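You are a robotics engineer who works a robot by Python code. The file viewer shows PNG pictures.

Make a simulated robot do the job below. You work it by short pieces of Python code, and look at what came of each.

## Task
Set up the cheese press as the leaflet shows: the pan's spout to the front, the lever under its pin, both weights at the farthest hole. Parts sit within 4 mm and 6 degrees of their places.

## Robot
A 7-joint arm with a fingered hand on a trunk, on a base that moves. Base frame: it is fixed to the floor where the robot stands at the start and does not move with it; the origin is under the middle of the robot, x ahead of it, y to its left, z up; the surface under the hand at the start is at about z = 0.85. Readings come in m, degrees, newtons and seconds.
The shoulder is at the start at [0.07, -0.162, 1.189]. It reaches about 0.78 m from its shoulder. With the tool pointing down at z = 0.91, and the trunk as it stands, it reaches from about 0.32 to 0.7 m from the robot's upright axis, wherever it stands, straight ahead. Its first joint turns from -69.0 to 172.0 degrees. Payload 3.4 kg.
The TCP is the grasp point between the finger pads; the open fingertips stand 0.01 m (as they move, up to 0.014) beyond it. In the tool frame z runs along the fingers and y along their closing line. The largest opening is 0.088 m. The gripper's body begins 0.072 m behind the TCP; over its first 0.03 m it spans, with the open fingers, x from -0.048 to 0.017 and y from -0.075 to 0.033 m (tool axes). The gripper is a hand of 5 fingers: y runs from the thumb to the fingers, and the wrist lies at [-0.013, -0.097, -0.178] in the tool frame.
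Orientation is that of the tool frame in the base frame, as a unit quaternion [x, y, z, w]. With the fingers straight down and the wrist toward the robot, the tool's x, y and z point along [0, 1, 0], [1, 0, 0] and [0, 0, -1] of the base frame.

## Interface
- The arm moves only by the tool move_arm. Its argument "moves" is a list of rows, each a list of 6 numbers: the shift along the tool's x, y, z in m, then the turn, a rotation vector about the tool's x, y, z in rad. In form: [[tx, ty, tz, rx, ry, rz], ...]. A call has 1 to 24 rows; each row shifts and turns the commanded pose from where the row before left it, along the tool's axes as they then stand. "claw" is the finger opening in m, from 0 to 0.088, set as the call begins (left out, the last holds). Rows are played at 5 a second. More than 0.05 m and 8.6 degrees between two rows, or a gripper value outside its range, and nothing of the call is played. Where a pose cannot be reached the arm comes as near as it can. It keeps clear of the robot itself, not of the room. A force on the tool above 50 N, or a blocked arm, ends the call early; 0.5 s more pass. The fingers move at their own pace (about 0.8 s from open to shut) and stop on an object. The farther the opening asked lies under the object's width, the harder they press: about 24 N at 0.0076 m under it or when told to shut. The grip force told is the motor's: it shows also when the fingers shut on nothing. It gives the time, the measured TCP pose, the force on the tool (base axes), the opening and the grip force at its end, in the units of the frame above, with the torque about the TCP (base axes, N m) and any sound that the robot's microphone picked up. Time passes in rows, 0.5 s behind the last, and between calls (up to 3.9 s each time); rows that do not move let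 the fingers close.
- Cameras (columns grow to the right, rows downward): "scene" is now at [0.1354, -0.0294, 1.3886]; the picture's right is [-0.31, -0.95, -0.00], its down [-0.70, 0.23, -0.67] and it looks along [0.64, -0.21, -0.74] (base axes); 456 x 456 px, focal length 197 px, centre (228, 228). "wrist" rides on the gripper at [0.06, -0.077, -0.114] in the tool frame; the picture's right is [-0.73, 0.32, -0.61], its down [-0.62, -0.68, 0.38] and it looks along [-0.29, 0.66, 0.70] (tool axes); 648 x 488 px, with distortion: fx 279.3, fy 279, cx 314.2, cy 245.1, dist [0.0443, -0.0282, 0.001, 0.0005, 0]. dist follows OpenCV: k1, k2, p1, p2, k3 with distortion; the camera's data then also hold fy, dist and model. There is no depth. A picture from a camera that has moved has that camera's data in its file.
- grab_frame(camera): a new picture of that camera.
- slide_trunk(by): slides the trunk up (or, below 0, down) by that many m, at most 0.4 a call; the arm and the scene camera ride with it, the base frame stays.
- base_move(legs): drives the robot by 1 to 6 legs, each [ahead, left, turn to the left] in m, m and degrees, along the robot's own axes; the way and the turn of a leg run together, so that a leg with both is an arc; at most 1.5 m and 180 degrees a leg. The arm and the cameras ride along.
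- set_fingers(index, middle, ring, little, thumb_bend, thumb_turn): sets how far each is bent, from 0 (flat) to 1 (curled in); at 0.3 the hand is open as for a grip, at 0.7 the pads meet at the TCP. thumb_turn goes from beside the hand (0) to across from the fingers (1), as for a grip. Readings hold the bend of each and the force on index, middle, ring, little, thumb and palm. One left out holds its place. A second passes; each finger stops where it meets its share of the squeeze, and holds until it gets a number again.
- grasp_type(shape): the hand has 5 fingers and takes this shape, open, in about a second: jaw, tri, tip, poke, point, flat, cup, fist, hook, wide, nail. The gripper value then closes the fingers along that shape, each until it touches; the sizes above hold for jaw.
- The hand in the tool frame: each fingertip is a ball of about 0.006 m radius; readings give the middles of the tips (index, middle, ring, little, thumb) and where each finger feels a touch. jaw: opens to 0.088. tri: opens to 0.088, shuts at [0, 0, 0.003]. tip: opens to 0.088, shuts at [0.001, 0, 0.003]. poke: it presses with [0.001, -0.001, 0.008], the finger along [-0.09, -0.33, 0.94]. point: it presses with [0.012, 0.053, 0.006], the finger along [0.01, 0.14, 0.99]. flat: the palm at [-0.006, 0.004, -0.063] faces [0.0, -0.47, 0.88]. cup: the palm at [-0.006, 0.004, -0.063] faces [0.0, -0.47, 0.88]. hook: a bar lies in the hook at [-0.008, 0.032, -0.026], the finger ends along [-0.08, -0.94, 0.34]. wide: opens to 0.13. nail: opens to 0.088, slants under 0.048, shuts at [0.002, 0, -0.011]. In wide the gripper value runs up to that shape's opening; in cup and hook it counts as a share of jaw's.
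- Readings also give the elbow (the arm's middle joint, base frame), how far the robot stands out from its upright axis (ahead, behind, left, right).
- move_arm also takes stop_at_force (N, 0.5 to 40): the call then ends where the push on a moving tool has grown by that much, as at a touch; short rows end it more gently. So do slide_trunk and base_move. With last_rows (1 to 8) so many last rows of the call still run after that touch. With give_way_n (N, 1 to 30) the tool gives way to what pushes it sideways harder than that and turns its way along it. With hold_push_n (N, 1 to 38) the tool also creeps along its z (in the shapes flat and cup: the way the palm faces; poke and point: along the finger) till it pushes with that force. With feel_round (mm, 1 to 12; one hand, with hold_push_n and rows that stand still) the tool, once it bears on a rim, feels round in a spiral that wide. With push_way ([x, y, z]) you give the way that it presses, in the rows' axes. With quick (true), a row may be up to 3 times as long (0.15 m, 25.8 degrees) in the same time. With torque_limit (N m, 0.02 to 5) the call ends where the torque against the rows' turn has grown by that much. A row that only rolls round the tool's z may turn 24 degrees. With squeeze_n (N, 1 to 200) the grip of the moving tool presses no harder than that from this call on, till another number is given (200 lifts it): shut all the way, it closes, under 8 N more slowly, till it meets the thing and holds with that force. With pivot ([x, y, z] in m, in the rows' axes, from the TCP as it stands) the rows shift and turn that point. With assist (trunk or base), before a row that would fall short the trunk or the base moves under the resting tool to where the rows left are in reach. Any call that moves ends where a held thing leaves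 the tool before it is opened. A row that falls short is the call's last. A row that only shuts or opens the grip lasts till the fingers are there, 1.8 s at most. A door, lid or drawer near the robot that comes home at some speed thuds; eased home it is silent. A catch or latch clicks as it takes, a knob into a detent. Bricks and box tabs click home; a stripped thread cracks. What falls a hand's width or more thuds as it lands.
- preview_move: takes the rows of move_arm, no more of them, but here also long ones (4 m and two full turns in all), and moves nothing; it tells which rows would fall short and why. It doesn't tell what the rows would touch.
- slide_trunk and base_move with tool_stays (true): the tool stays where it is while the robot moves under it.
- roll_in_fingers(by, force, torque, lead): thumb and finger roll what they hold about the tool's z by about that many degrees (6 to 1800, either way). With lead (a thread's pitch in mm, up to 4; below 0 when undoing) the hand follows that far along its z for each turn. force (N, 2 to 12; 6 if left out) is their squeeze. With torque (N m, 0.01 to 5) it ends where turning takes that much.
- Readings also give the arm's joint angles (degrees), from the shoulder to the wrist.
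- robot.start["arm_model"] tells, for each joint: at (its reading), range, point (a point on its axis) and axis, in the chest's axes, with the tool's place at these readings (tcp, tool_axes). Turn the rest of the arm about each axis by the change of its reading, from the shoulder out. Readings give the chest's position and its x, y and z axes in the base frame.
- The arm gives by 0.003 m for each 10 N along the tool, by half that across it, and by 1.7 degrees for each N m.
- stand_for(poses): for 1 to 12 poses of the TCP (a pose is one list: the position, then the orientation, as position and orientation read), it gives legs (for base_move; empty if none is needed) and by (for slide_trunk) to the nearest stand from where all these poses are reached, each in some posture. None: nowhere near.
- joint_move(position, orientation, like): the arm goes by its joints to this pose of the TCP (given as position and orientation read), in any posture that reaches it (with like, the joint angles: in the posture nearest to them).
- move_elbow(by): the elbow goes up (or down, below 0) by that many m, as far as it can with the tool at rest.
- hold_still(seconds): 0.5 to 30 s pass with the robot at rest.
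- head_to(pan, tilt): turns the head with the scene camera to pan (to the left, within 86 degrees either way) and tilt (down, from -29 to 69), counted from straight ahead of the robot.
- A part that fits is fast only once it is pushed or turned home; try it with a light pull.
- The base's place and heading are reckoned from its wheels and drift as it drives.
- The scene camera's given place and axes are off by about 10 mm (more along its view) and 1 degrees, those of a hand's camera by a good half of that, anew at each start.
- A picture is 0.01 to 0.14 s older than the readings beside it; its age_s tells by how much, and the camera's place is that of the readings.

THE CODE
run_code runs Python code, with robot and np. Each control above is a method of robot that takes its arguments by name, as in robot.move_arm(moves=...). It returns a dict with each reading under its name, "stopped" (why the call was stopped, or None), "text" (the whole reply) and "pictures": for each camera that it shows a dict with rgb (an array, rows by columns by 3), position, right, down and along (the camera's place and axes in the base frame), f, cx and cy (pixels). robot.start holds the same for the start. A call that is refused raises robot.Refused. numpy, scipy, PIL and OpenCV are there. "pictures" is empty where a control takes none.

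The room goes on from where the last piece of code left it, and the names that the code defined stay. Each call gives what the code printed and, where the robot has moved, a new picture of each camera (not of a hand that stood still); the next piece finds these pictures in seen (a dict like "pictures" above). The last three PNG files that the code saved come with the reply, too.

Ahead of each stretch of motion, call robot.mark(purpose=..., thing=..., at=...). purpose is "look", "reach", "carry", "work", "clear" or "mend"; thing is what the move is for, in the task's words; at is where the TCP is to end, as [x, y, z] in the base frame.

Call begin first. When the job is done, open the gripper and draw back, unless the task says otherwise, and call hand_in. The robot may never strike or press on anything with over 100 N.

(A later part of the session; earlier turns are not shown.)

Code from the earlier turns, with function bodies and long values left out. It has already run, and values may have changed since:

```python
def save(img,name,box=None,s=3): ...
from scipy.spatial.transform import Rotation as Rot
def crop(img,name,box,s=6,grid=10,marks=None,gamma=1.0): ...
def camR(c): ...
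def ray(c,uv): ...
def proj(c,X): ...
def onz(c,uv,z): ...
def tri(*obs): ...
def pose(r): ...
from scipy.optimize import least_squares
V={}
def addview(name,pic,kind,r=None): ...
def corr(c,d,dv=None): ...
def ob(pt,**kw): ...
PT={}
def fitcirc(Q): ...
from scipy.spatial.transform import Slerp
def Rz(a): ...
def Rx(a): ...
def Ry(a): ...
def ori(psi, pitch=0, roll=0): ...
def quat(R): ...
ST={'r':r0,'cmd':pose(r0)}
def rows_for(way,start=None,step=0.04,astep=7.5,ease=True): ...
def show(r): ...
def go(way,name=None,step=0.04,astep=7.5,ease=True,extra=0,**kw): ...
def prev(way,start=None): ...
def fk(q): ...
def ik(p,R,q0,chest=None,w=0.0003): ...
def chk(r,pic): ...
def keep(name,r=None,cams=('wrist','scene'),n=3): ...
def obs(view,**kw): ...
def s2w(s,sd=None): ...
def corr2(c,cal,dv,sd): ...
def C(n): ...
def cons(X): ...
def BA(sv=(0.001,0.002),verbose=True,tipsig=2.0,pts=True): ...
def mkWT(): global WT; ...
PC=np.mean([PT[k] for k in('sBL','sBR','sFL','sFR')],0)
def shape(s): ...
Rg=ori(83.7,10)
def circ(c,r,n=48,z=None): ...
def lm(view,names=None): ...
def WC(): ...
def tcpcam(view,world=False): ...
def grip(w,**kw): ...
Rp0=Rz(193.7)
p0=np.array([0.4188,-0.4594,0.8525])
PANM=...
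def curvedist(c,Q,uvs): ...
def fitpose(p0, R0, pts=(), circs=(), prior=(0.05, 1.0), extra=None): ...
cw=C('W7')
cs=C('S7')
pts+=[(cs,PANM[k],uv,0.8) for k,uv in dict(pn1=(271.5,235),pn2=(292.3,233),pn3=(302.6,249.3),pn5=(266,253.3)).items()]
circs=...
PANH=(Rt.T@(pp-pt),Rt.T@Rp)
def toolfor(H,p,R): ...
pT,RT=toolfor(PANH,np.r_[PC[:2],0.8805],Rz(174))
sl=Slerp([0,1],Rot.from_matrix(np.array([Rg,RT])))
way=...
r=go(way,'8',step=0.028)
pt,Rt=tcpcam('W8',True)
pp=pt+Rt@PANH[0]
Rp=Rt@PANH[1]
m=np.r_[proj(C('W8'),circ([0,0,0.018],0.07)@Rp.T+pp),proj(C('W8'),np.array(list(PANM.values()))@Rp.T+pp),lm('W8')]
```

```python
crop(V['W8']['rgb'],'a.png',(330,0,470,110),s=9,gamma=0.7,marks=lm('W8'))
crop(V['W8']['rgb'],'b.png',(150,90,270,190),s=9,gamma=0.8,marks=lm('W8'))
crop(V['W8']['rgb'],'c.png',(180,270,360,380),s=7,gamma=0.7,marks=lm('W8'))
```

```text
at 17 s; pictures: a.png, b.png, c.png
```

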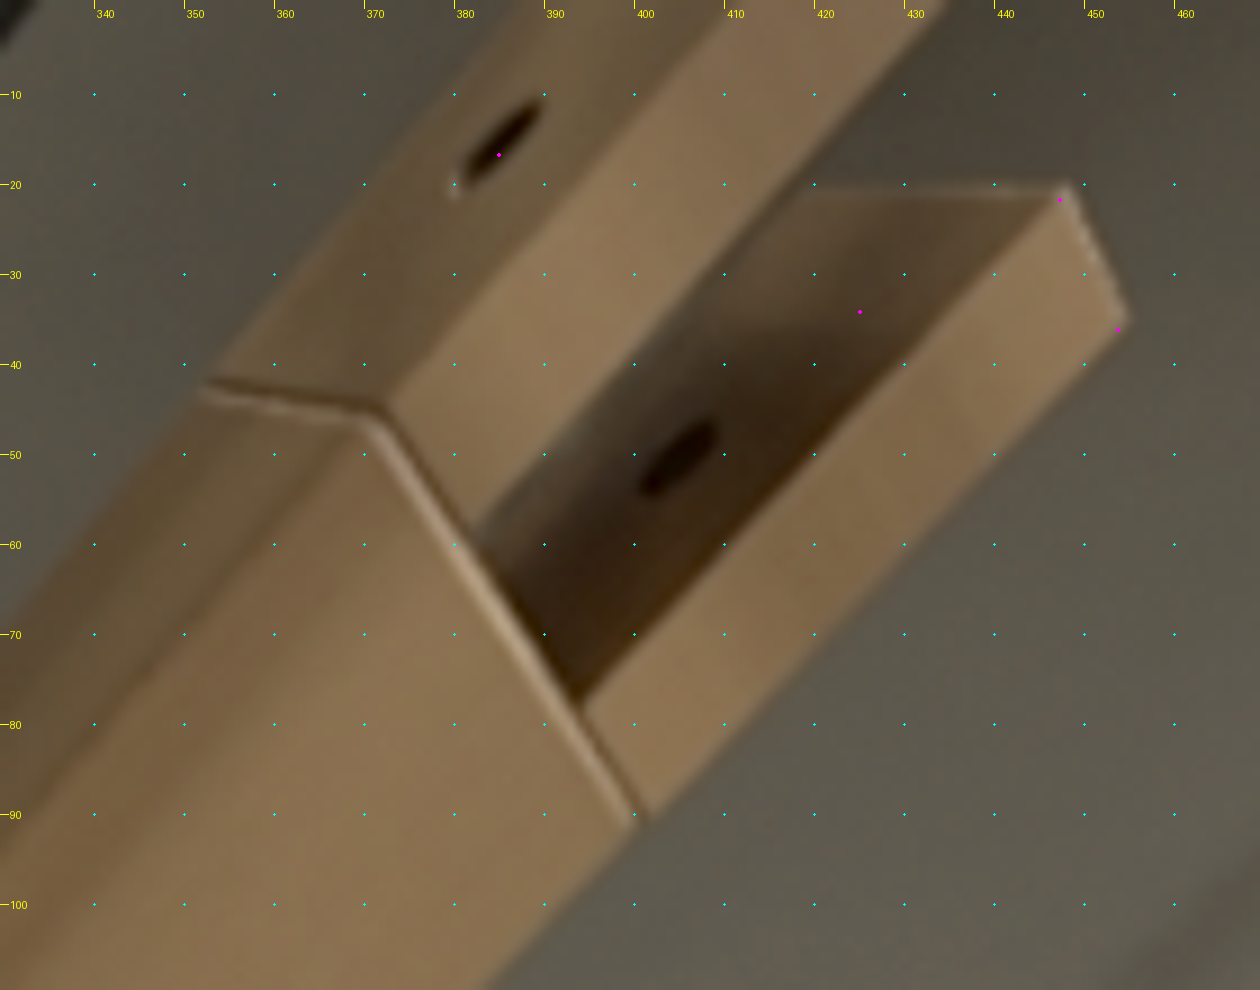

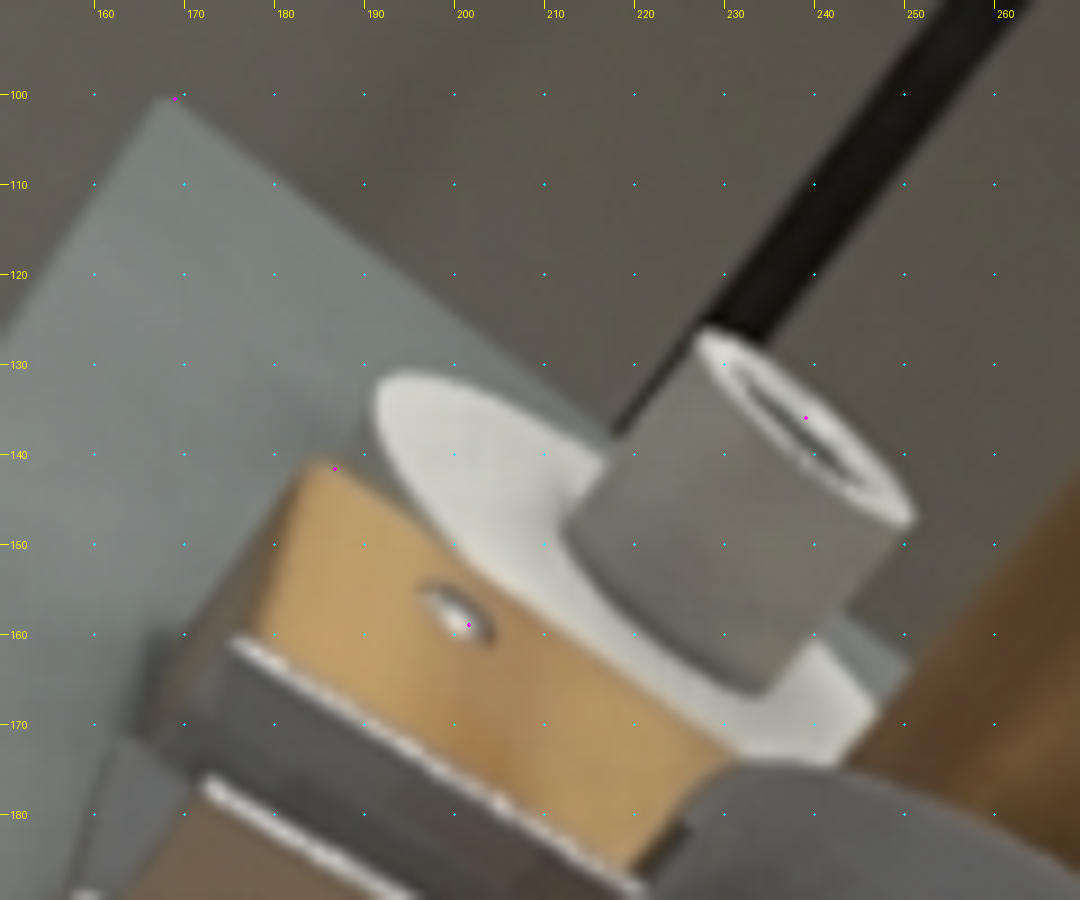

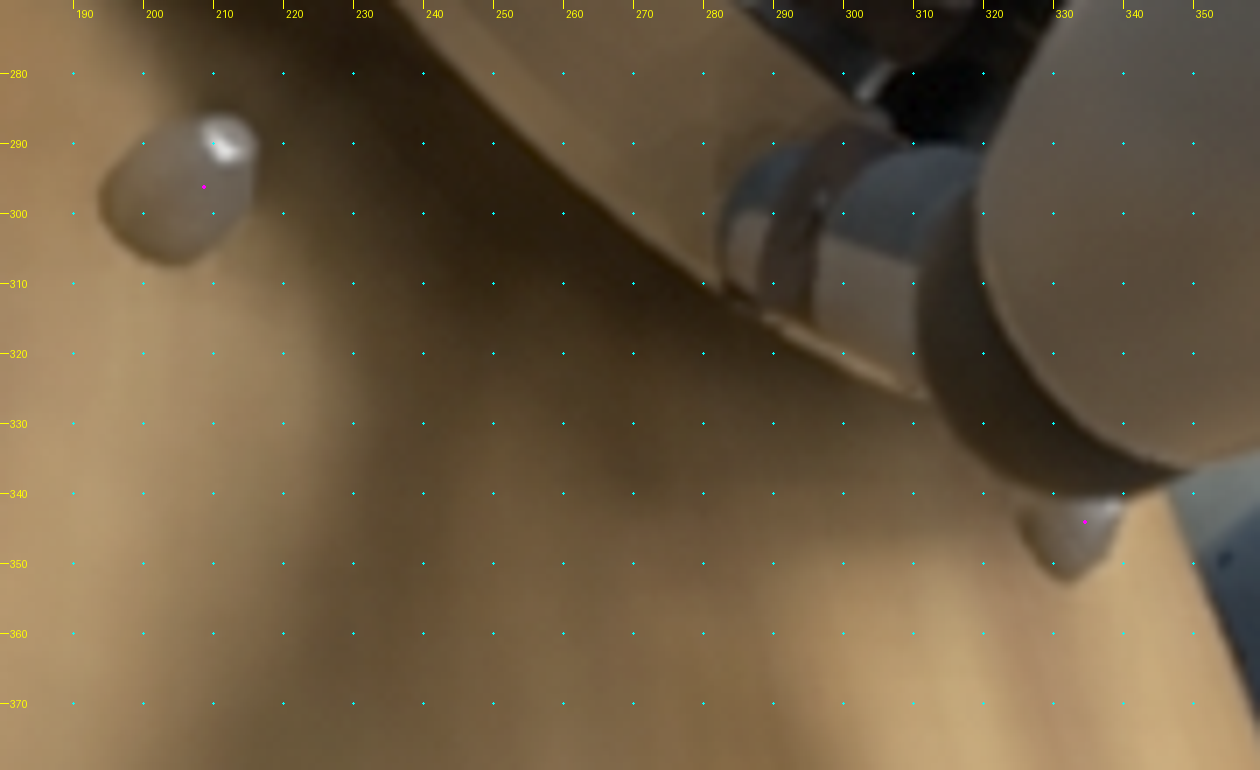

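```python
obs('W8',hole=(385,15.8),postBRi=(448,20),postBR=(455.3,35.3),tableFL=(167.7,100),bFL=(184.5,140.3),scrFL=(200.5,158),folltop=(239,137),sFR=(205.8,296.5),sBR=(332.5,344.5),pegtop=(341.3,177.7),holeB=(405,50.5))
obs('W0',holeB=(67,244.7))
obs('S8',sFR=(163.3,294.8),sFL=(120.3,304.3),postbotFR=(107.3,296))
import time;t0=time.time()
mkWT();BA(pts=['sFR','sFL','sBR','sBL','hole','holeB','postFR','postFRi','postBRi','postBR','bFR','folltop']);print(time.time()-t0)
PC=np.mean([PT[k] for k in('sBL','sBR','sFL','sFR')],0);print(PC)
cw=C('W8');cs=C('S8');pt,Rt=tcpcam('W8',True)
pts=[(cw,PANM[k],uv,0.7) for k,uv in dict(spLo=(175.7,160.7),spLi=(221.3,188.7),spRo=(172.3,176.7),spRi=(221,205.3),spRb=(156,193),pn4=(240,193),pn5=(295.7,220)).items()]
pts+=[(cs,PANM[k],uv,0.5) for k,uv in dict(pn1=(140.3,257.7),pn3=(153,288.7),pn5=(118.7,274.5),pn4=(125.3,295.3)).items()]
circs=[(cw,0.070,0.018,[(236,174),(255,178.5),(275,189.5),(295,203.5),(318,224.5)],0.6),(cw,0.070,0,[(210,228),(219,247),(232,266),(250,285),(270,302.5),(300,322)],0.6),(cw,0.068,0.018,[(229,204),(240,222),(260,246.5),(280,264.5)],0.8),
(cs,0.069,0.018,[(110.3,286),(113,273),(122,261.5),(134,254.2),(146,251.8),(156,254.5),(114,295.5),(124,300.3),(152,293.5),(159,285.5)],0.5)]
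def ex(p,R):
    q=R.T@(pt+Rt@np.array([0,0.0005,0.002])-p);return [(np.hypot(q[0],q[1])-0.069)/0.001]
pp,Rp=fitpose(pt+Rt@PANH[0],Rt@PANH[1],pts,circs,extra=ex)
print(pp,Rp,'tilt',np.degrees(np.arccos(Rp[2,2])),'yaw',np.degrees(np.arctan2(Rp[1,0],Rp[0,0])),'tcp',pt)
PANH=(Rt.T@(pp-pt),Rt.T@Rp);print(PANH)
pT2,RT2=toolfor(PANH,np.r_[PC[:2],0.8805],Rz(174));print(pT2,pT,np.degrees(Rot.from_matrix(RT2@Rt.T).as_rotvec()))
```

```text
[ 0.0595 -0.0777 -0.1123] [[-0.7261  0.3222 -0.6074]
 [-0.6229 -0.6824  0.3827]
 [-0.2911  0.6562  0.6962]]
S0 32 rms 0.22 dv [ 0.3  0.4  0.  -0.3 -0.4  0.1] []
S1 31 rms 0.22 dv [ 0.1 -0.2  0.2  0.5 -0.1 -0.6] []
S3 7 rms 0.11 dv [-0.1 -0.1 -0.   0.1 -0.2 -0.1] []
S8 3 rms 0.22 dv [-0.4 -0.1 -0.2 -0.4  1.   0.2] []
W0 21 rms 0.2 dv [ 0.2  0.1  0.3 -2.2  0.3  0.7] []
W1 15 rms 0.25 dv [-0.8 -0.2  1.3 -1.2  1.3 -1.2] []
W3 26 rms 0.27 dv [ 0.1 -0.2  0.1  2.5  1.9  0.2] []
W4 17 rms 0.21 dv [-0.1  0.2 -0.2  0.3  0.6 -0.4] []
W8 11 rms 0.31 dv [ 0.5  0.4  0.1 -0.4 -0.8  0.6] []
tip S0 0 [-1.1 -0.7]; tip S0 3 [ 0.2 -0.4]; tip S0 4 [-0.3 -0.7]; tip W0 0 [-1.8 -0. ]; tip W0 1 [-2.   1.1]; tip W0 4 [ 2.5 -4.2]; tip S3 4 [0.7 0.6]; tip S3 0 [1.  1.1]; tip W4 0 [-0.9  2.8]; tip W4 1 [-3.1  2.1]; 
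{'s': array([-0.0003,  0.0072, -0.0032, -0.0096,  0.0193,  0.0053]), 'w': array([ 0.0072, -0.0009, -0.0057, -0.0026,  0.014 , -0.0073])} {0: array([-0.0004, -0.0015, -0.0007]), 1: array([0., 0., 0.])}
sd [0.0016 0.0014 0.0014 0.0023 0.0028 0.0027 0.0008 0.0008 0.0011 0.0022 0.002  0.0021]
postFR [0.4279 0.0481 1.114 ] [0.0014 0.0011 0.0009]
postBR [0.4748 0.0434 1.1142] [0.0014 0.0011 0.0008]
hole [0.43   0.0703 1.0839] [0.0015 0.0011 0.0009]
sBL [0.5009 0.0039 0.8847] [0.0013 0.0011 0.0011]
sBR [ 0.4901 -0.1026  0.8846] [0.0011 0.001  0.0011]
sFL [0.3943 0.0147 0.8846] [0.0014 0.0011 0.0011]
sFR [ 0.3836 -0.0919  0.8846] [0.0012 0.001  0.0011]
bFR [ 0.3316 -0.3076  0.8802] [0.001  0.001  0.0011]
postFRi [0.4411 0.0468 1.1142] [0.0014 0.0011 0.0009]
postBRi [0.461  0.0447 1.1141] [0.0014 0.0011 0.0008]
folltop [0.4367 0.1909 0.9021] [0.0019 0.0018 0.0013]
holeB [0.4635 0.0665 1.0839] [0.0015 0.0012 0.0009]
1.1977529525756836
[ 0.4422 -0.044   0.8846]
res [-0.2  0.1 -1.5  0.2 -1.3  1.3 -1.3  0.6  0.8 -2.  -0.2  1.9 -1.6  0.3  0.7 -0.4 -0.1 -0.2 -0.5 -0.3 -0.5 -0.1 -1.8 -0.4 -0.3  0.5 -0.1 -0.2  1.   1.8  0.9
  0.6  0.3  0.8 -0.2 -1.2 -3.5  0.6 -0.7 -0.8 -0.5 -0.1 -0.9  2.8  2.   2.7  0.8 -1.2]
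sd [0.0002 0.0004 0.0003 0.0029 0.0034 0.005 ]
[ 0.4439 -0.0435  0.9041] [[-0.997  -0.0776 -0.0081]
 [ 0.0773 -0.9966  0.0267]
 [-0.0101  0.026   0.9996]] tilt 1.5970166058759228 yaw 175.56524084991383 tcp [ 0.4158 -0.1064  0.9181]
(array([0.001 , 0.0541, 0.045 ]), array([[ 0.9361, -0.351 ,  0.0237],
       [-0.3167, -0.8114,  0.4913],
       [-0.1532, -0.4674, -0.8707]]))
[ 0.4125 -0.1064  0.8931] [ 0.4146 -0.1043  0.8914] [ 1.5344  0.4428 -1.5576]
at 17 s; pictures: none, as the robot has not moved
```

```python
ST['cmd']=(pt.copy(),Rt.copy())
r=go([(pT2+[0,0,0.014],RT2),(pT2+[0,0,-0.002],RT2)],'9',step=0.006,stop_at_force=4,extra=0)
print(r['fingertips'])
crop(V['W9']['rgb'],'a.png',(140,140,360,350),s=6,gamma=0.6)
crop(V['S9']['rgb'],'b.png',(90,230,200,320),s=12,marks=proj(C('S9'),circ(PC,0.069,z=0.8985)))
```

```text
t 19.4 p [ 0.4117 -0.1046  0.8949] err mm [-0.8  1.8  3.8] deg [ 0.  -0.  -0.4] F [-0.7, -0.5, -1.4] T [-0.1, 0.03, -0.02] w 0.0004 g 23.8 ff [13.6, 12.8, 0.0, 0.0, 26.2, 0.0] stopped stopped in row 6: the force on the tool changed by as much as was asked; the commanded pose now lies on the row's line, as far along as the tool got
   q [86.3, 34.8, -130.4, 118.8, 138.6, 28.1, -59.1] elbow [0.3346, -0.4712, 1.1587] chest [0.0002, -0.1544, 1.1955]
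   > touch: [[0.0087, 0.0011, 0.0005], [-0.0078, 0.0018, 0.0025], -, -, [-0.0003, -0.0028, 0.0026]]
   > joints allow a turn about the tool's z of: [30.0, -280.0]
   > stopped in row 6: the force on the tool changed by as much as was asked; the commanded pose now lies on the row's line, as far along as the tool got
[[0.0077, 0.0033, 0.0027], [-0.0081, 0.0053, 0.0027], [-0.0212, -0.0041, -0.0554], [-0.0317, -0.0052, -0.0586], [0.0002, -0.0051, 0.0006]]
at 19 s; pictures: scene, wrist, a.png, b.png
```

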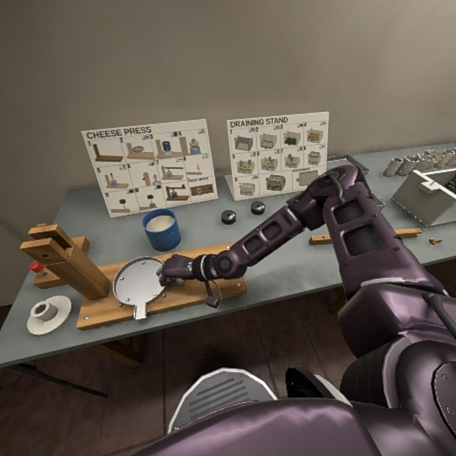

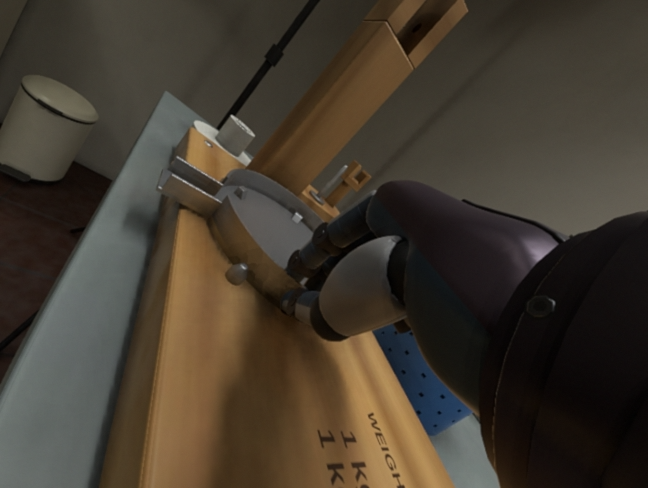

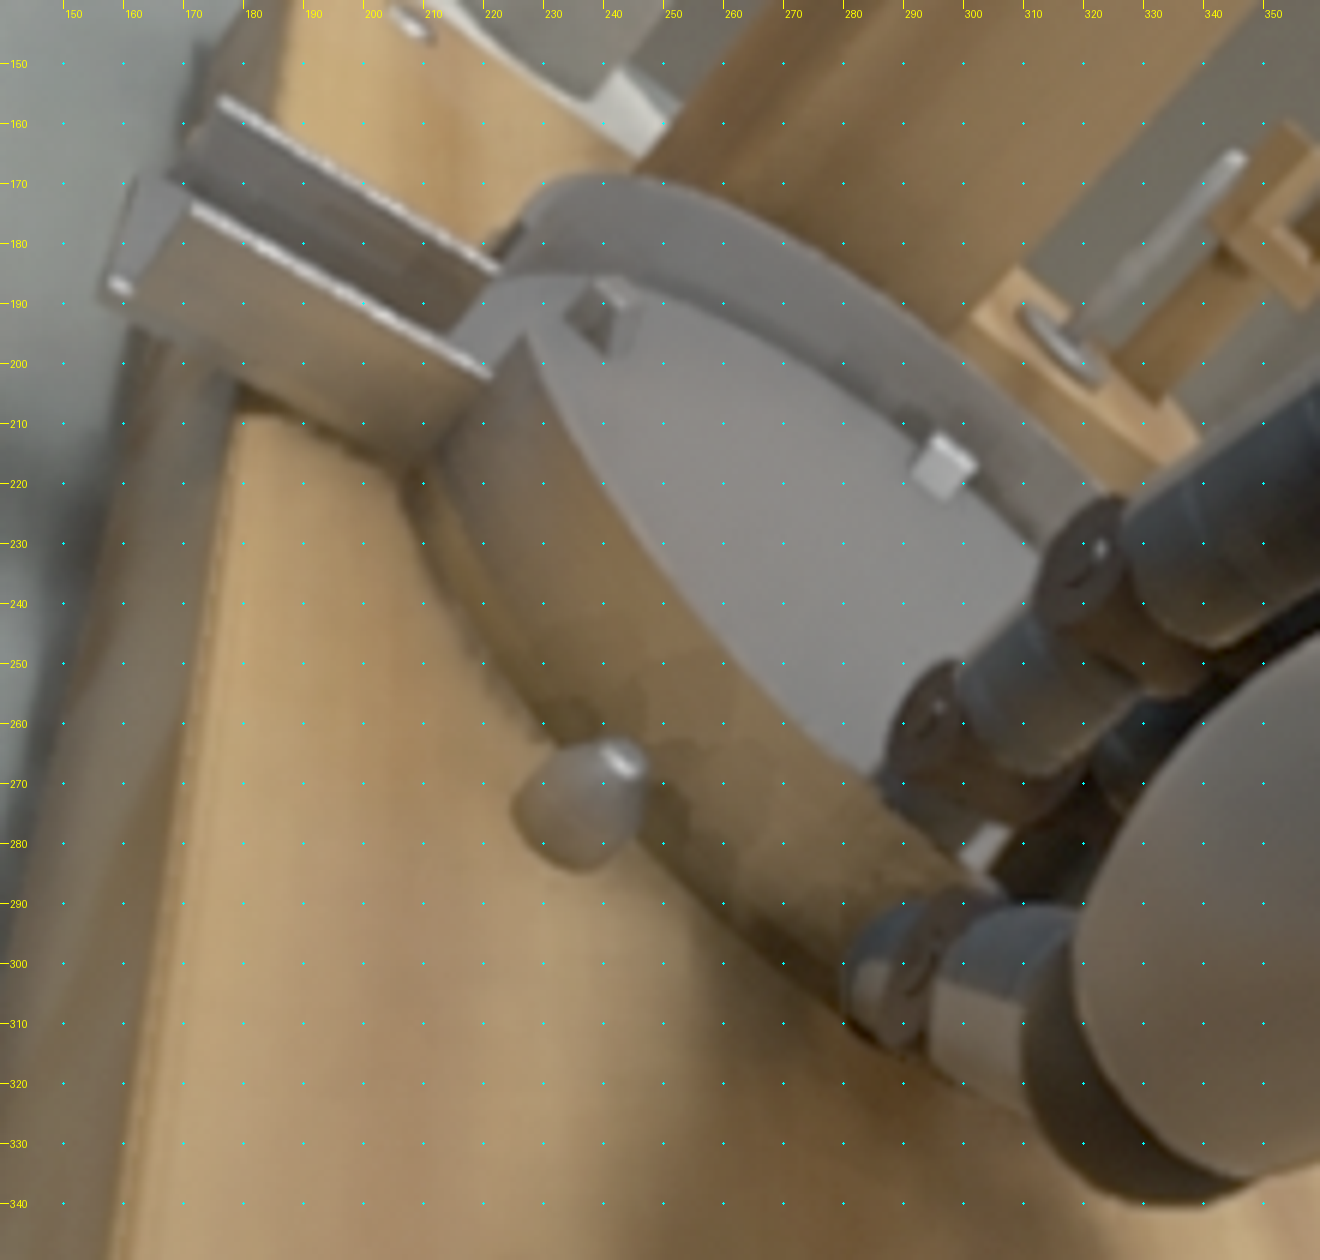

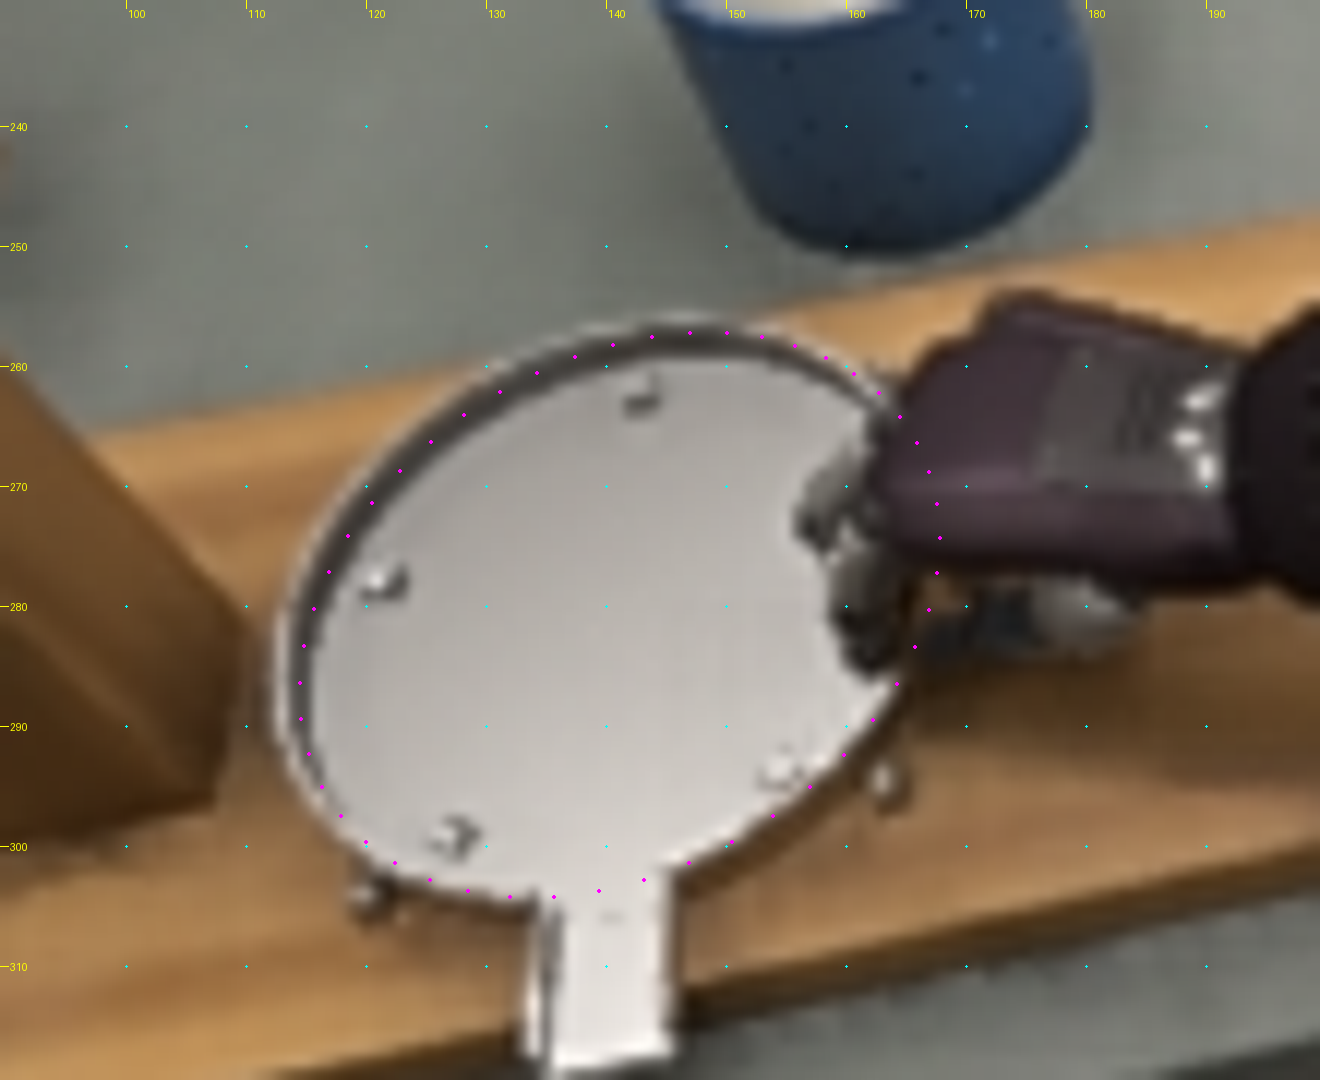

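```python
crop(V['W9']['rgb'],'a.png',(350,0,480,90),s=8,gamma=0.7,marks=lm('W9'))
crop(V['W9']['rgb'],'b.png',(150,80,270,170),s=9,gamma=0.8,marks=lm('W9'))
```

```text
at 19 s; pictures: a.png, b.png
```

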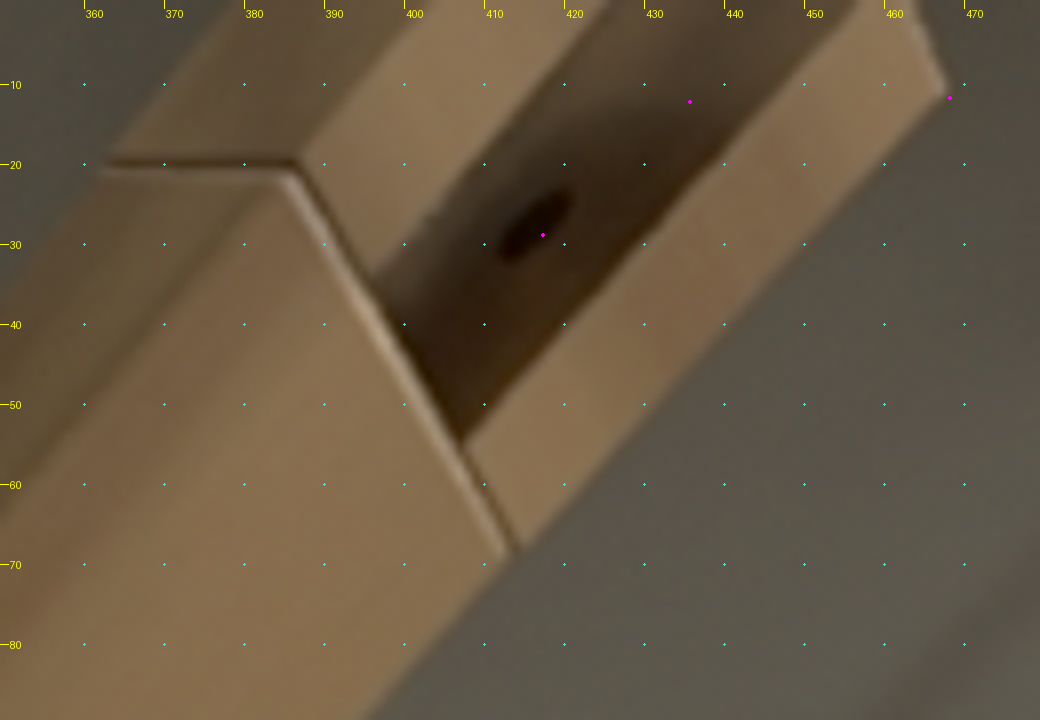

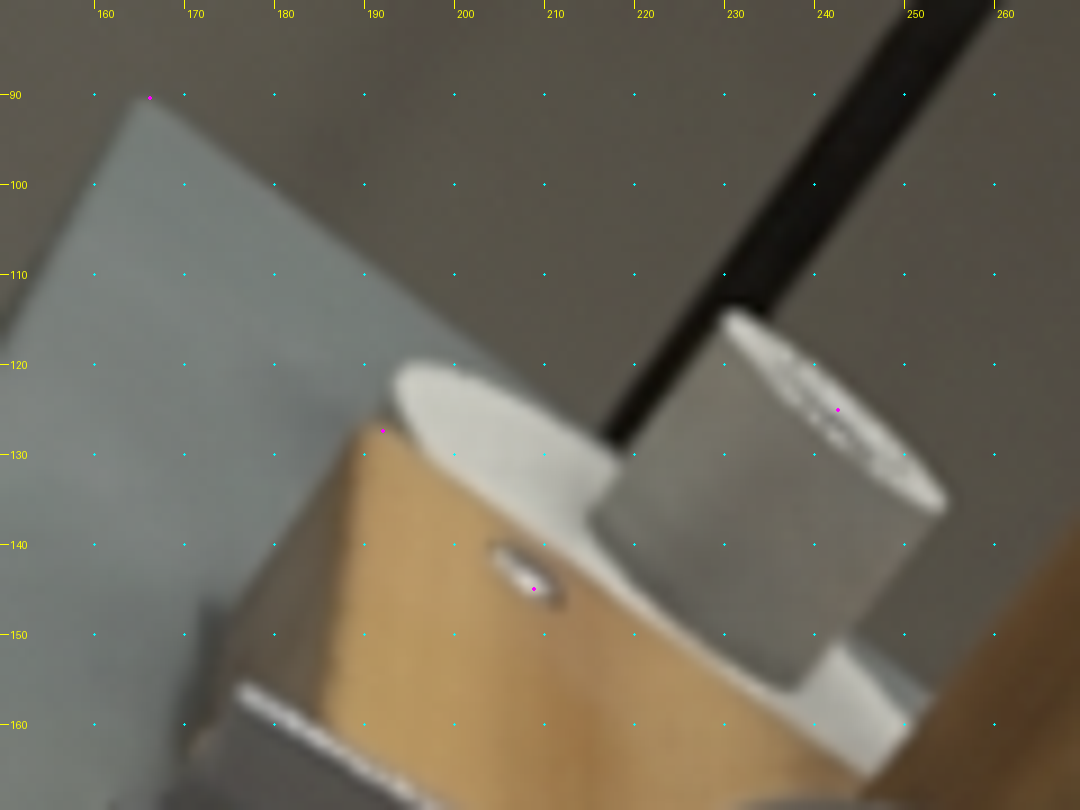

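```python
obs('W9',postBR=(468,11),tableFL=(165.3,89.8),bFL=(190.7,126),scrFL=(208.3,143.6),folltop=(242.3,125.3),sFR=(237,273.3),pegtop=(345.2,165.5),holeB=(416.3,27.7))
obs('S9',sFR=(163.3,294.8),sFL=(120.3,304.3),postbotFR=(107.3,296))
mkWT();BA(verbose=False)
PC=np.mean([PT[k] for k in('sBL','sBR','sFL','sFR')],0);print(PC)
cw=C('W9');cs=C('S9');pt,Rt=tcpcam('W9',True)
pts=[(cw,PANM[k],uv,0.7) for k,uv in dict(spLo=(176.3,156.3),spLi=(222.3,184.3),spRo=(172,174),spRi=(221.3,202),spRb=(155.5,189.5),pn4=(242.3,187.7),pn5=(299.5,214)).items()]
pts+=[(cs,PANM[k],uv,0.5) for k,uv in dict(pn1=(142.5,261.7),pn3=(154.3,293.2),pn5=(120.8,277.5),pn4=(126.7,299)).items()]
circs=[(cw,0.070,0.018,[(240,168),(260,172.5),(280,183),(300,198),(320,218)],0.6),(cw,0.070,0,[(209,230),(218,247),(230,262),(250,283),(270,300)],0.9),(cw,0.068,0.018,[(229,200),(240,219),(260,245),(280,264.5)],0.8),
(cs,0.069,0.018,[(112.7,286),(116,275),(124,265),(134,258.5),(146,256),(156,258),(115.5,297),(126,303.8),(154,297),(161,290)],0.5)]
pp,Rp=fitpose(pt+Rt@PANH[0],Rt@PANH[1],pts,circs,extra=ex)
print(pp,Rp,'tilt',np.degrees(np.arccos(Rp[2,2])),'yaw',np.degrees(np.arctan2(Rp[1,0],Rp[0,0])),'tcp',pt)
for k in('sBL','sBR','sFL','sFR'):
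    q=Rp.T@(PT[k]-pp);print(k,np.hypot(q[0],q[1]),'bottom z there',(pp+Rp@np.r_[q[:2]/np.hypot(*q[:2])*0.07,0])[2])
```

```text
[ 0.0594 -0.0778 -0.1123] [[-0.7261  0.3223 -0.6073]
 [-0.623  -0.6822  0.3828]
 [-0.2909  0.6563  0.6961]]
[ 0.4416 -0.0438  0.8847]
res [-0.7 -0.  -1.4 -0.1 -1.7  0.6 -1.3  0.3  1.3 -1.5 -0.5  1.6 -2.2  0.1  0.8 -0.7  0.4  0.4 -0.6 -0.8  0.  -0.9 -1.4  0.5  1.2  0.6 -1.8  3.5  3.2  1.7  0.5
 -0.2  0.6 -0.8 -1.5 -2.7 -0.3 -1.3 -0.9  0.   0.  -0.4  1.8  2.1  0.8  0.2 -1.2]
sd [0.0002 0.0004 0.0003 0.0035 0.0038 0.0051]
[ 0.4411 -0.0421  0.8862] [[-0.9945 -0.1012 -0.0272]
 [ 0.1024 -0.9938 -0.0439]
 [-0.0226 -0.0465  0.9987]] tilt 2.961109445682842 yaw 174.1236597958797 tcp [ 0.4121 -0.1055  0.8947]
sBL 0.07493119480021404 bottom z there 0.889562439460835
sBR 0.07735681482140057 bottom z there 0.8849685770942689
sFL 0.07414919611806794 bottom z there 0.8873044252840889
sFR 0.076411161048494 bottom z there 0.8827238939265342
at 19 s; pictures: none, as the robot has not moved
```

```python
ST['cmd']=(pt.copy(),Rt.copy())
r=go([(pt+[0.0003,-0.0022,-0.002],Rz(0)@Rx(-2.0)@Rt)],step=0.002,stop_at_force=5,extra=2)
keep('10')
crop(V['S10']['rgb'],'b.png',(90,230,200,320),s=12,marks=proj(C('S10'),circ(PC,0.069,z=0.8985)))
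```

```text
t 20.4 p [ 0.4101 -0.1061  0.8934] err mm [-2.3  1.6  0.7] deg [ 0.2  0.2 -0. ] F [1.4, 1.2, 3.4] T [-0.11, 0.01, 0.0] w 0.0005 g 24.1 ff [14.4, 13.5, 0.1, 0.1, 25.4, 0.0] stopped None
   q [88.6, 33.8, -132.3, 119.5, 141.5, 28.7, -60.5] elbow [0.3365, -0.4682, 1.1692] chest [-0.0, -0.1539, 1.1956]
   > mean force: [0.37, 1.23, 3.31]
   > touch: [[0.0081, 0.0035, -0.0008], [-0.0088, 0.0018, 0.0013], -, -, [0.0007, -0.002, 0.0028]]
   > joints allow a turn about the tool's z of: [30.0, -280.0]
at 20 s; pictures: scene, wrist, b.png
```

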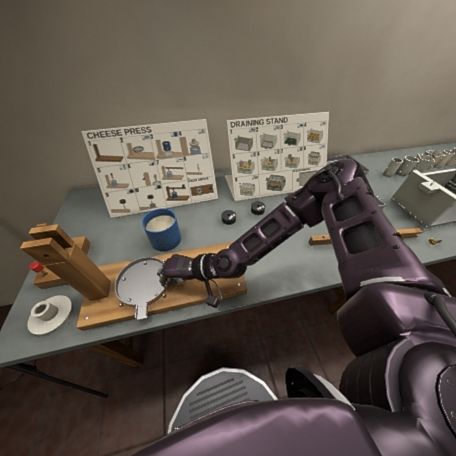

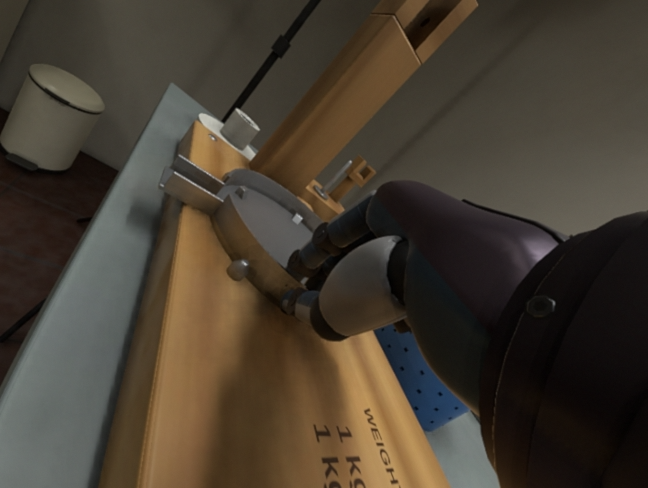

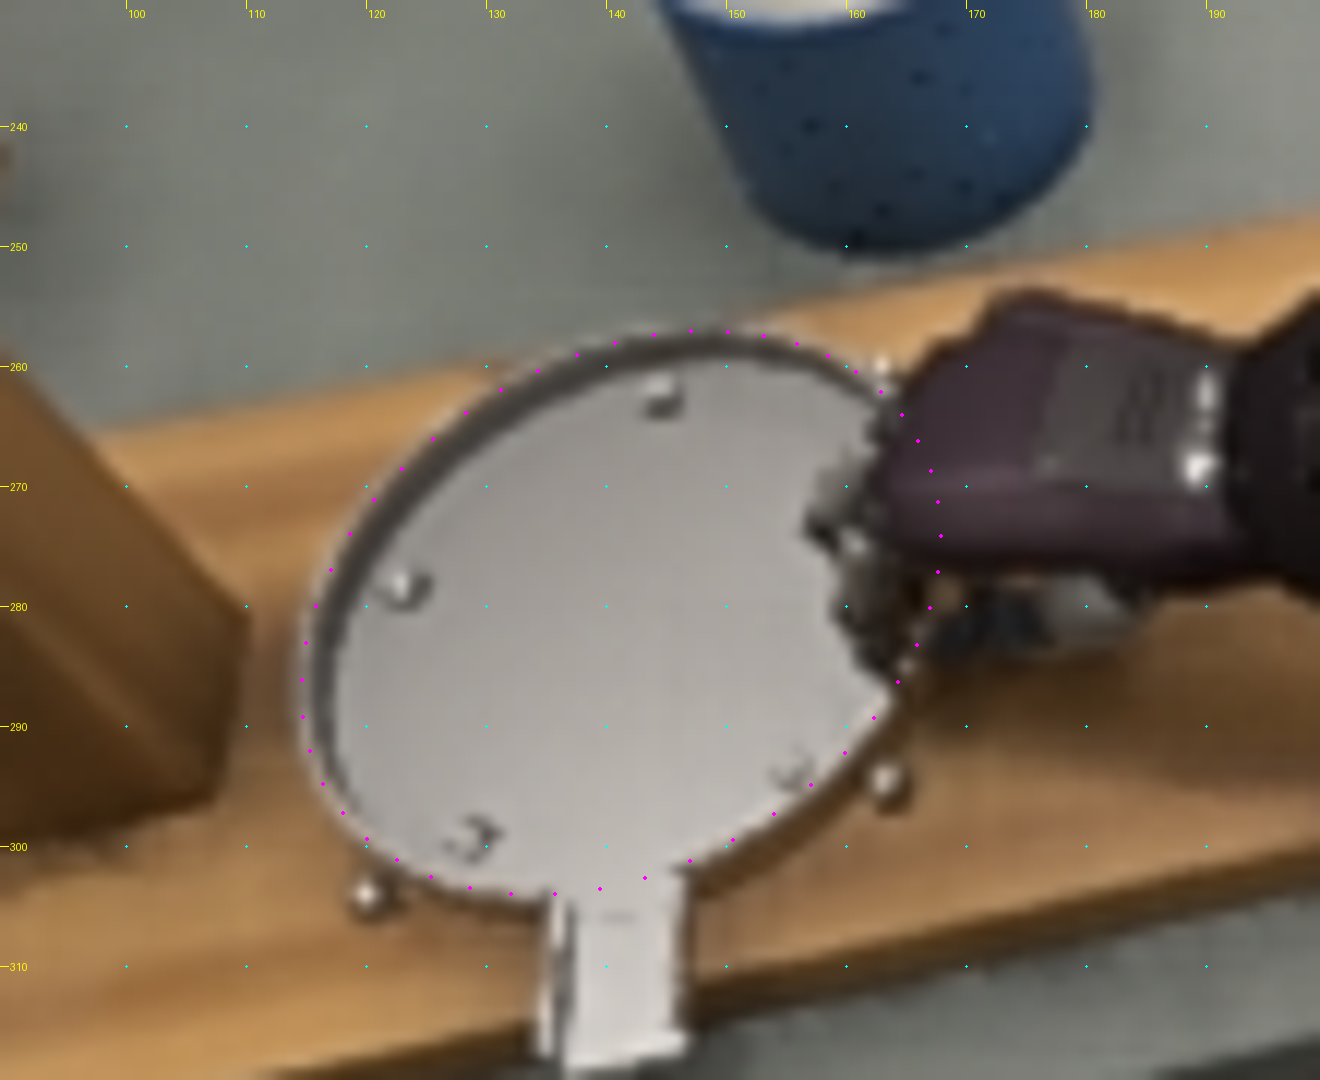

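```python
def fitcyl(x0,items):
    # items: (view, which, uvs); params cx,cy,r,ztop
    def f(x):
        o=[]
        for v,wh,uvs in items:
            z={'top':x[3],'bot':0.8525}[wh];o.append(curvedist(C(v),circ([x[0],x[1],z],x[2],120),uvs))
        return np.concatenate(o)
    s=least_squares(f,x0,x_scale=0.001);print(np.round(s.fun,1));return s.x
M=fitcyl([0.6,-0.115,0.052,0.96],[('W0','top',[(204,284),(212,264),(230,257),(250,266),(258,285),(251,305)]),('W0','bot',[(186.7,297),(193,314),(210,322.3)]),
('W1','top',[(122,229),(130,212),(154,203),(180,211),(193,233),(186,249)]),('W1','bot',[(114.3,252),(125,271),(147,278),(163,275)]),
('S1','top',[(140,221),(146,212),(160,206.3),(172,209)]),('S1','bot',[(153,247),(162,249.7),(175,244.5)])])
print(M)
for z in (0.93,0.935,0.94,0.945): print(z,fitcirc([onz(C('W1'),u,z) for u in [(131,217.5),(150,213),(170,218),(183,233),(185.5,243)]]))
MC=M[:2]
for psi in (20,30,40):
  print(psi)
  prev([([0.41,-0.11,0.95],ori(60,25)),([0.50,-0.13,1.03],ori(40,10)),([MC[0],MC[1],1.0],ori(psi,0)),([MC[0],MC[1],0.925],ori(psi,0)),([MC[0],MC[1],0.99],ori(psi,0)),([PC[0],PC[1],1.0],ori(psi-10,0)),([PC[0],PC[1],0.955],ori(psi-10,0)),([PC[0],PC[1],1.05],ori(psi-10,0))])
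```

```text
[ 0.4  0.   0.1  0.  -0.5  0.  -0.   0.2 -0.   0.3 -0.8 -0.   0.7  0.3 -1.2 -0.1  0.3  0.3  0.6  0.2 -0.4  0.2  0.6 -0.3 -0.3 -0.7]
[ 0.6019 -0.1173  0.0521  0.9502]
0.93 (array([ 0.5944, -0.118 ]), np.float64(0.04898652604971253), np.float64(0.0008217342397926763))
0.935 (array([ 0.592 , -0.1186]), np.float64(0.04849445675031697), np.float64(0.0008134799253049427))
0.94 (array([ 0.5896, -0.1192]), np.float64(0.04800238745092458), np.float64(0.0008052256108205952))
0.945 (array([ 0.5873, -0.1198]), np.float64(0.047510318151527044), np.float64(0.0007969712963300096))
20
would fall short: row 1, 2, 3, 4, 5, 6 (row 1: joint 3, 5 at its end (1 is at the shoulder); short by 0.009 m and 2.0 degrees; another posture of the arm reaches the last pose; with assist the robot looks for a place from which the rows are in reach)
fingertips at the last pose, as now bent (base frame): [[0.444, -0.033, 1.046], [0.447, -0.049, 1.046], [0.441, -0.063, 1.104], [0.441, -0.073, 1.108], [0.436, -0.043, 1.048]]
30
would fall short: row 2, 3, 4, 5, 6 (row 2: joint 3, 5 at its end (1 is at the shoulder); short by 0.098 m and 21.0 degrees; another posture of the arm reaches the last pose; with assist the robot looks for a place from which the rows are in reach)
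fingertips at the last pose, as now bent (base frame): [[0.442, -0.033, 1.046], [0.448, -0.048, 1.046], [0.444, -0.063, 1.104], [0.447, -0.073, 1.108], [0.436, -0.044, 1.048]]
40
would fall short: row 2, 3, 4, 5, 6 (row 2: joint 3, 5 at its end (1 is at the shoulder); short by 0.098 m and 17.0 degrees; another posture of the arm reaches the last pose; with assist the robot looks for a place from which the rows are in reach)
fingertips at the last pose, as now bent (base frame): [[0.44, -0.033, 1.046], [0.449, -0.046, 1.046], [0.448, -0.062, 1.104], [0.452, -0.071, 1.108], [0.437, -0.044, 1.048]]
at 20 s; pictures: scene, wrist
```

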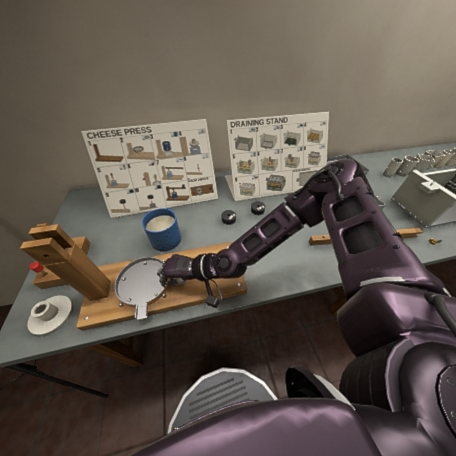

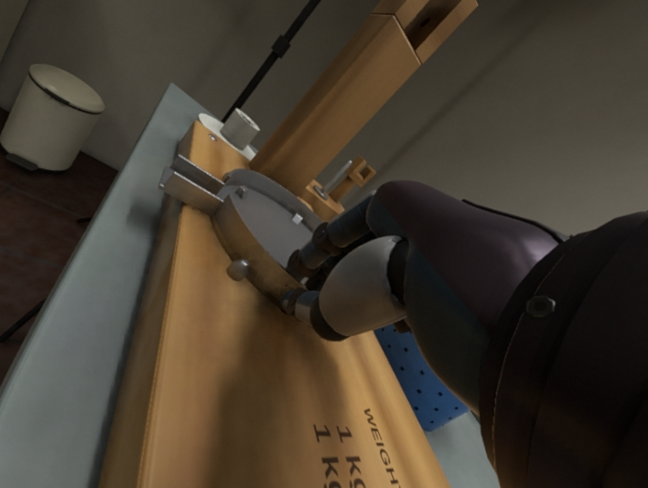

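```python
ST['cmd']=(np.array([0.4115,-0.1068,0.8930]),ST['cmd'][1])
for psi in (10,25):
 for w1 in ([([0.413,-0.112,0.93],ori(66,20)),([0.42,-0.13,0.99],ori(70,-3))],[([0.413,-0.112,0.93],ori(66,20)),([0.44,-0.15,1.0],ori(66,0))],[([0.413,-0.112,0.93],ori(66,20)),([0.44,-0.15,1.0],ori(75,5))]):
  print(psi)
  prev(w1+[([0.52,-0.13,1.02],ori(45,0)),([MC[0],MC[1],1.0],ori(psi,0)),([MC[0],MC[1],0.925],ori(psi,0)),([MC[0],MC[1],0.99],ori(psi,0)),([PC[0],PC[1],1.0],ori(psi,0)),([PC[0],PC[1],0.955],ori(psi,0)),([PC[0],PC[1],1.05],ori(psi,0))])
```

```text
10
would fall short: row 2, 3, 4, 5, 6, 7 (row 2: joint 3, 5 at its end (1 is at the shoulder); short by 0.077 m and 17.0 degrees; another posture of the arm reaches the last pose; with assist the robot looks for a place from which the rows are in reach)
fingertips at the last pose, as now bent (base frame): [[0.444, -0.034, 1.046], [0.448, -0.05, 1.046], [0.441, -0.064, 1.104], [0.442, -0.074, 1.108], [0.437, -0.043, 1.048]]
10
would fall short: row 1, 2, 3, 4, 5, 6, 7 (row 1: joint 3, 5 at its end (1 is at the shoulder); short by 0.008 m and 2.0 degrees; another posture of the arm reaches the last pose; with assist the robot looks for a place from which the rows are in reach)
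fingertips at the last pose, as now bent (base frame): [[0.444, -0.034, 1.046], [0.448, -0.05, 1.046], [0.442, -0.064, 1.104], [0.442, -0.074, 1.108], [0.437, -0.043, 1.048]]
10
every row is in reach
fingertips at the last pose, as now bent (base frame): [[0.444, -0.034, 1.046], [0.448, -0.05, 1.046], [0.441, -0.064, 1.104], [0.442, -0.074, 1.108], [0.437, -0.043, 1.048]]
25
would fall short: row 2, 3, 4, 5, 6, 7 (row 2: joint 3, 5 at its end (1 is at the shoulder); short by 0.053 m and 12.0 degrees; another posture of the arm reaches the last pose; with assist the robot looks for a place from which the rows are in reach)
fingertips at the last pose, as now bent (base frame): [[0.442, -0.034, 1.046], [0.45, -0.048, 1.046], [0.447, -0.063, 1.104], [0.45, -0.073, 1.108], [0.437, -0.045, 1.048]]
25
would fall short: row 1, 2, 3, 4, 5, 6 (row 1: joint 3, 5 at its end (1 is at the shoulder); short by 0.011 m and 3.0 degrees; another posture of the arm reaches the last pose; with assist the robot looks for a place from which the rows are in reach)
fingertips at the last pose, as now bent (base frame): [[0.442, -0.034, 1.046], [0.45, -0.048, 1.046], [0.447, -0.063, 1.104], [0.45, -0.073, 1.108], [0.437, -0.045, 1.048]]
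25
every row is in reach
fingertips at the last pose, as now bent (base frame): [[0.442, -0.034, 1.046], [0.45, -0.048, 1.046], [0.447, -0.063, 1.104], [0.45, -0.073, 1.108], [0.437, -0.045, 1.048]]
at 20 s; pictures: scene, wrist
```

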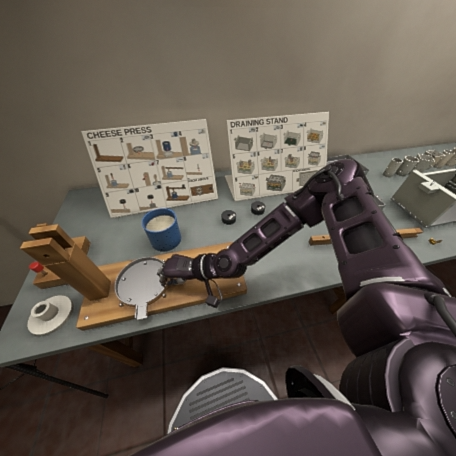

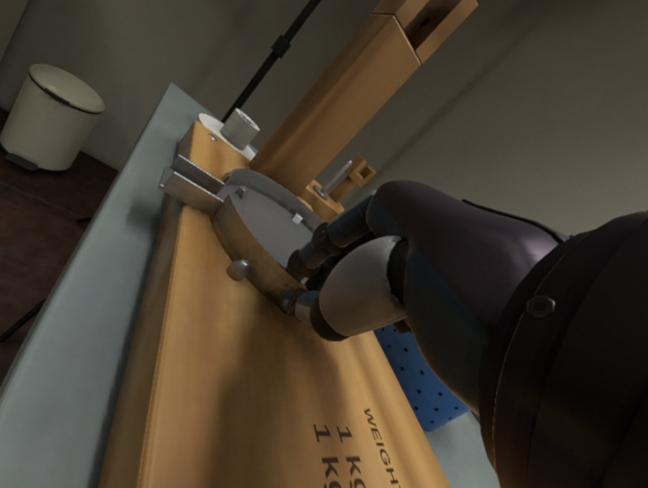

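```python
def prev(way,start=None,fine=True):
    rows=rows_for(way,start=start,step=0.04,astep=7.5,ease=False)
    k=1
    while len(rows)>24:
        k*=1.3;rows=rows_for(way,start=start,step=0.04*k,astep=7.5*k,ease=False)
    r=robot.preview_move(moves=rows);t=r['text'].split('\n')[0];print(len(rows),'rows:',t);return t.startswith('every')
p_,R_=ST['cmd']
wA=[(p_+[0,0,0.005],R_),([0.413,-0.112,0.93],ori(67,21)),([0.44,-0.15,1.0],ori(78,5)),([0.52,-0.13,1.025],ori(48,0)),([MC[0]+0.002,MC[1]+0.006,1.01],ori(25,0))]
ok=prev(wA)
if ok:
    robot.mark(purpose='clear',thing='pan',at=[0.413,-0.112,0.93])
    r=go([(p_+[0,0,0.003],R_)],step=0.0015,claw=0.014,ease=False)
    robot.mark(purpose='reach',thing='mould',at=[MC[0],MC[1],0.93])
    r=go([(p_+[0,0,0.015],R_)]+wA[1:],step=0.035)
    shape('wide');keep('11');print(ST['r']['bend'])
```

```text
11 rows: every row is in reach
t 21.3 p [ 0.4123 -0.1073  0.8947] err mm [ 0.8 -0.5 -1.3] deg [ 0.2  0.2 -0. ] F [0.3, 0.4, 1.0] T [0.01, 0.02, -0.01] w 0.014 g 0.0 ff [0.0, 0.0, 0.0, 0.0, 1.0, 0.1] stopped None
   q [88.8, 33.7, -132.3, 119.7, 141.6, 28.8, -60.5] elbow [0.3398, -0.469, 1.1669] chest [-0.0, -0.1542, 1.1955]
   > touch: [-, -, -, -, [0.0029, -0.016, 0.0098]]
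   > joints allow a turn about the tool's z of: [30.0, -280.0]
t 25.0 p [ 0.6037 -0.1093  1.0074] err mm [-0.2  2.  -2.6] deg [ 0.3  0.3 -0.1] F [-0.1, 0.7, -0.5] T [0.02, 0.01, 0.0] w 0.0141 g 0.2 ff [0.0, 0.0, 0.0, 0.1, 0.0, 0.0] stopped None
   q [119.6, 2.6, -142.8, 79.6, 104.9, -22.9, 48.2] elbow [0.3536, -0.3112, 1.3205] chest [0.0018, -0.1533, 1.1883]
   > joints allow a turn about the tool's z of: [80.0, -70.0]
t 25.9 p [ 0.6036 -0.1092  1.0074] err mm [-0.3  2.1 -2.6] deg [ 0.2  0.3 -0.1] F [0.2, -0.1, -0.6] T [0.0, 0.01, -0.02] w 0.1268 g 0.0 ff [0.0, 0.1, 0.0, 0.0, 0.0, 0.0] stopped None
   q [119.6, 2.6, -142.8, 79.7, 105.0, -22.9, 48.2] elbow [0.3536, -0.3112, 1.3205] chest [0.0018, -0.1533, 1.1883]
[[0.0051, 0.0694, -0.0107], [-0.0093, 0.0688, -0.0097], [-0.0233, 0.0623, -0.0091], [-0.0389, 0.0577, -0.0237], [-0.0002, -0.0698, -0.0107]]
[0.15, 0.17, 0.2, 0.14, 0.0, 1.0]
at 26 s; pictures: scene, wrist
```

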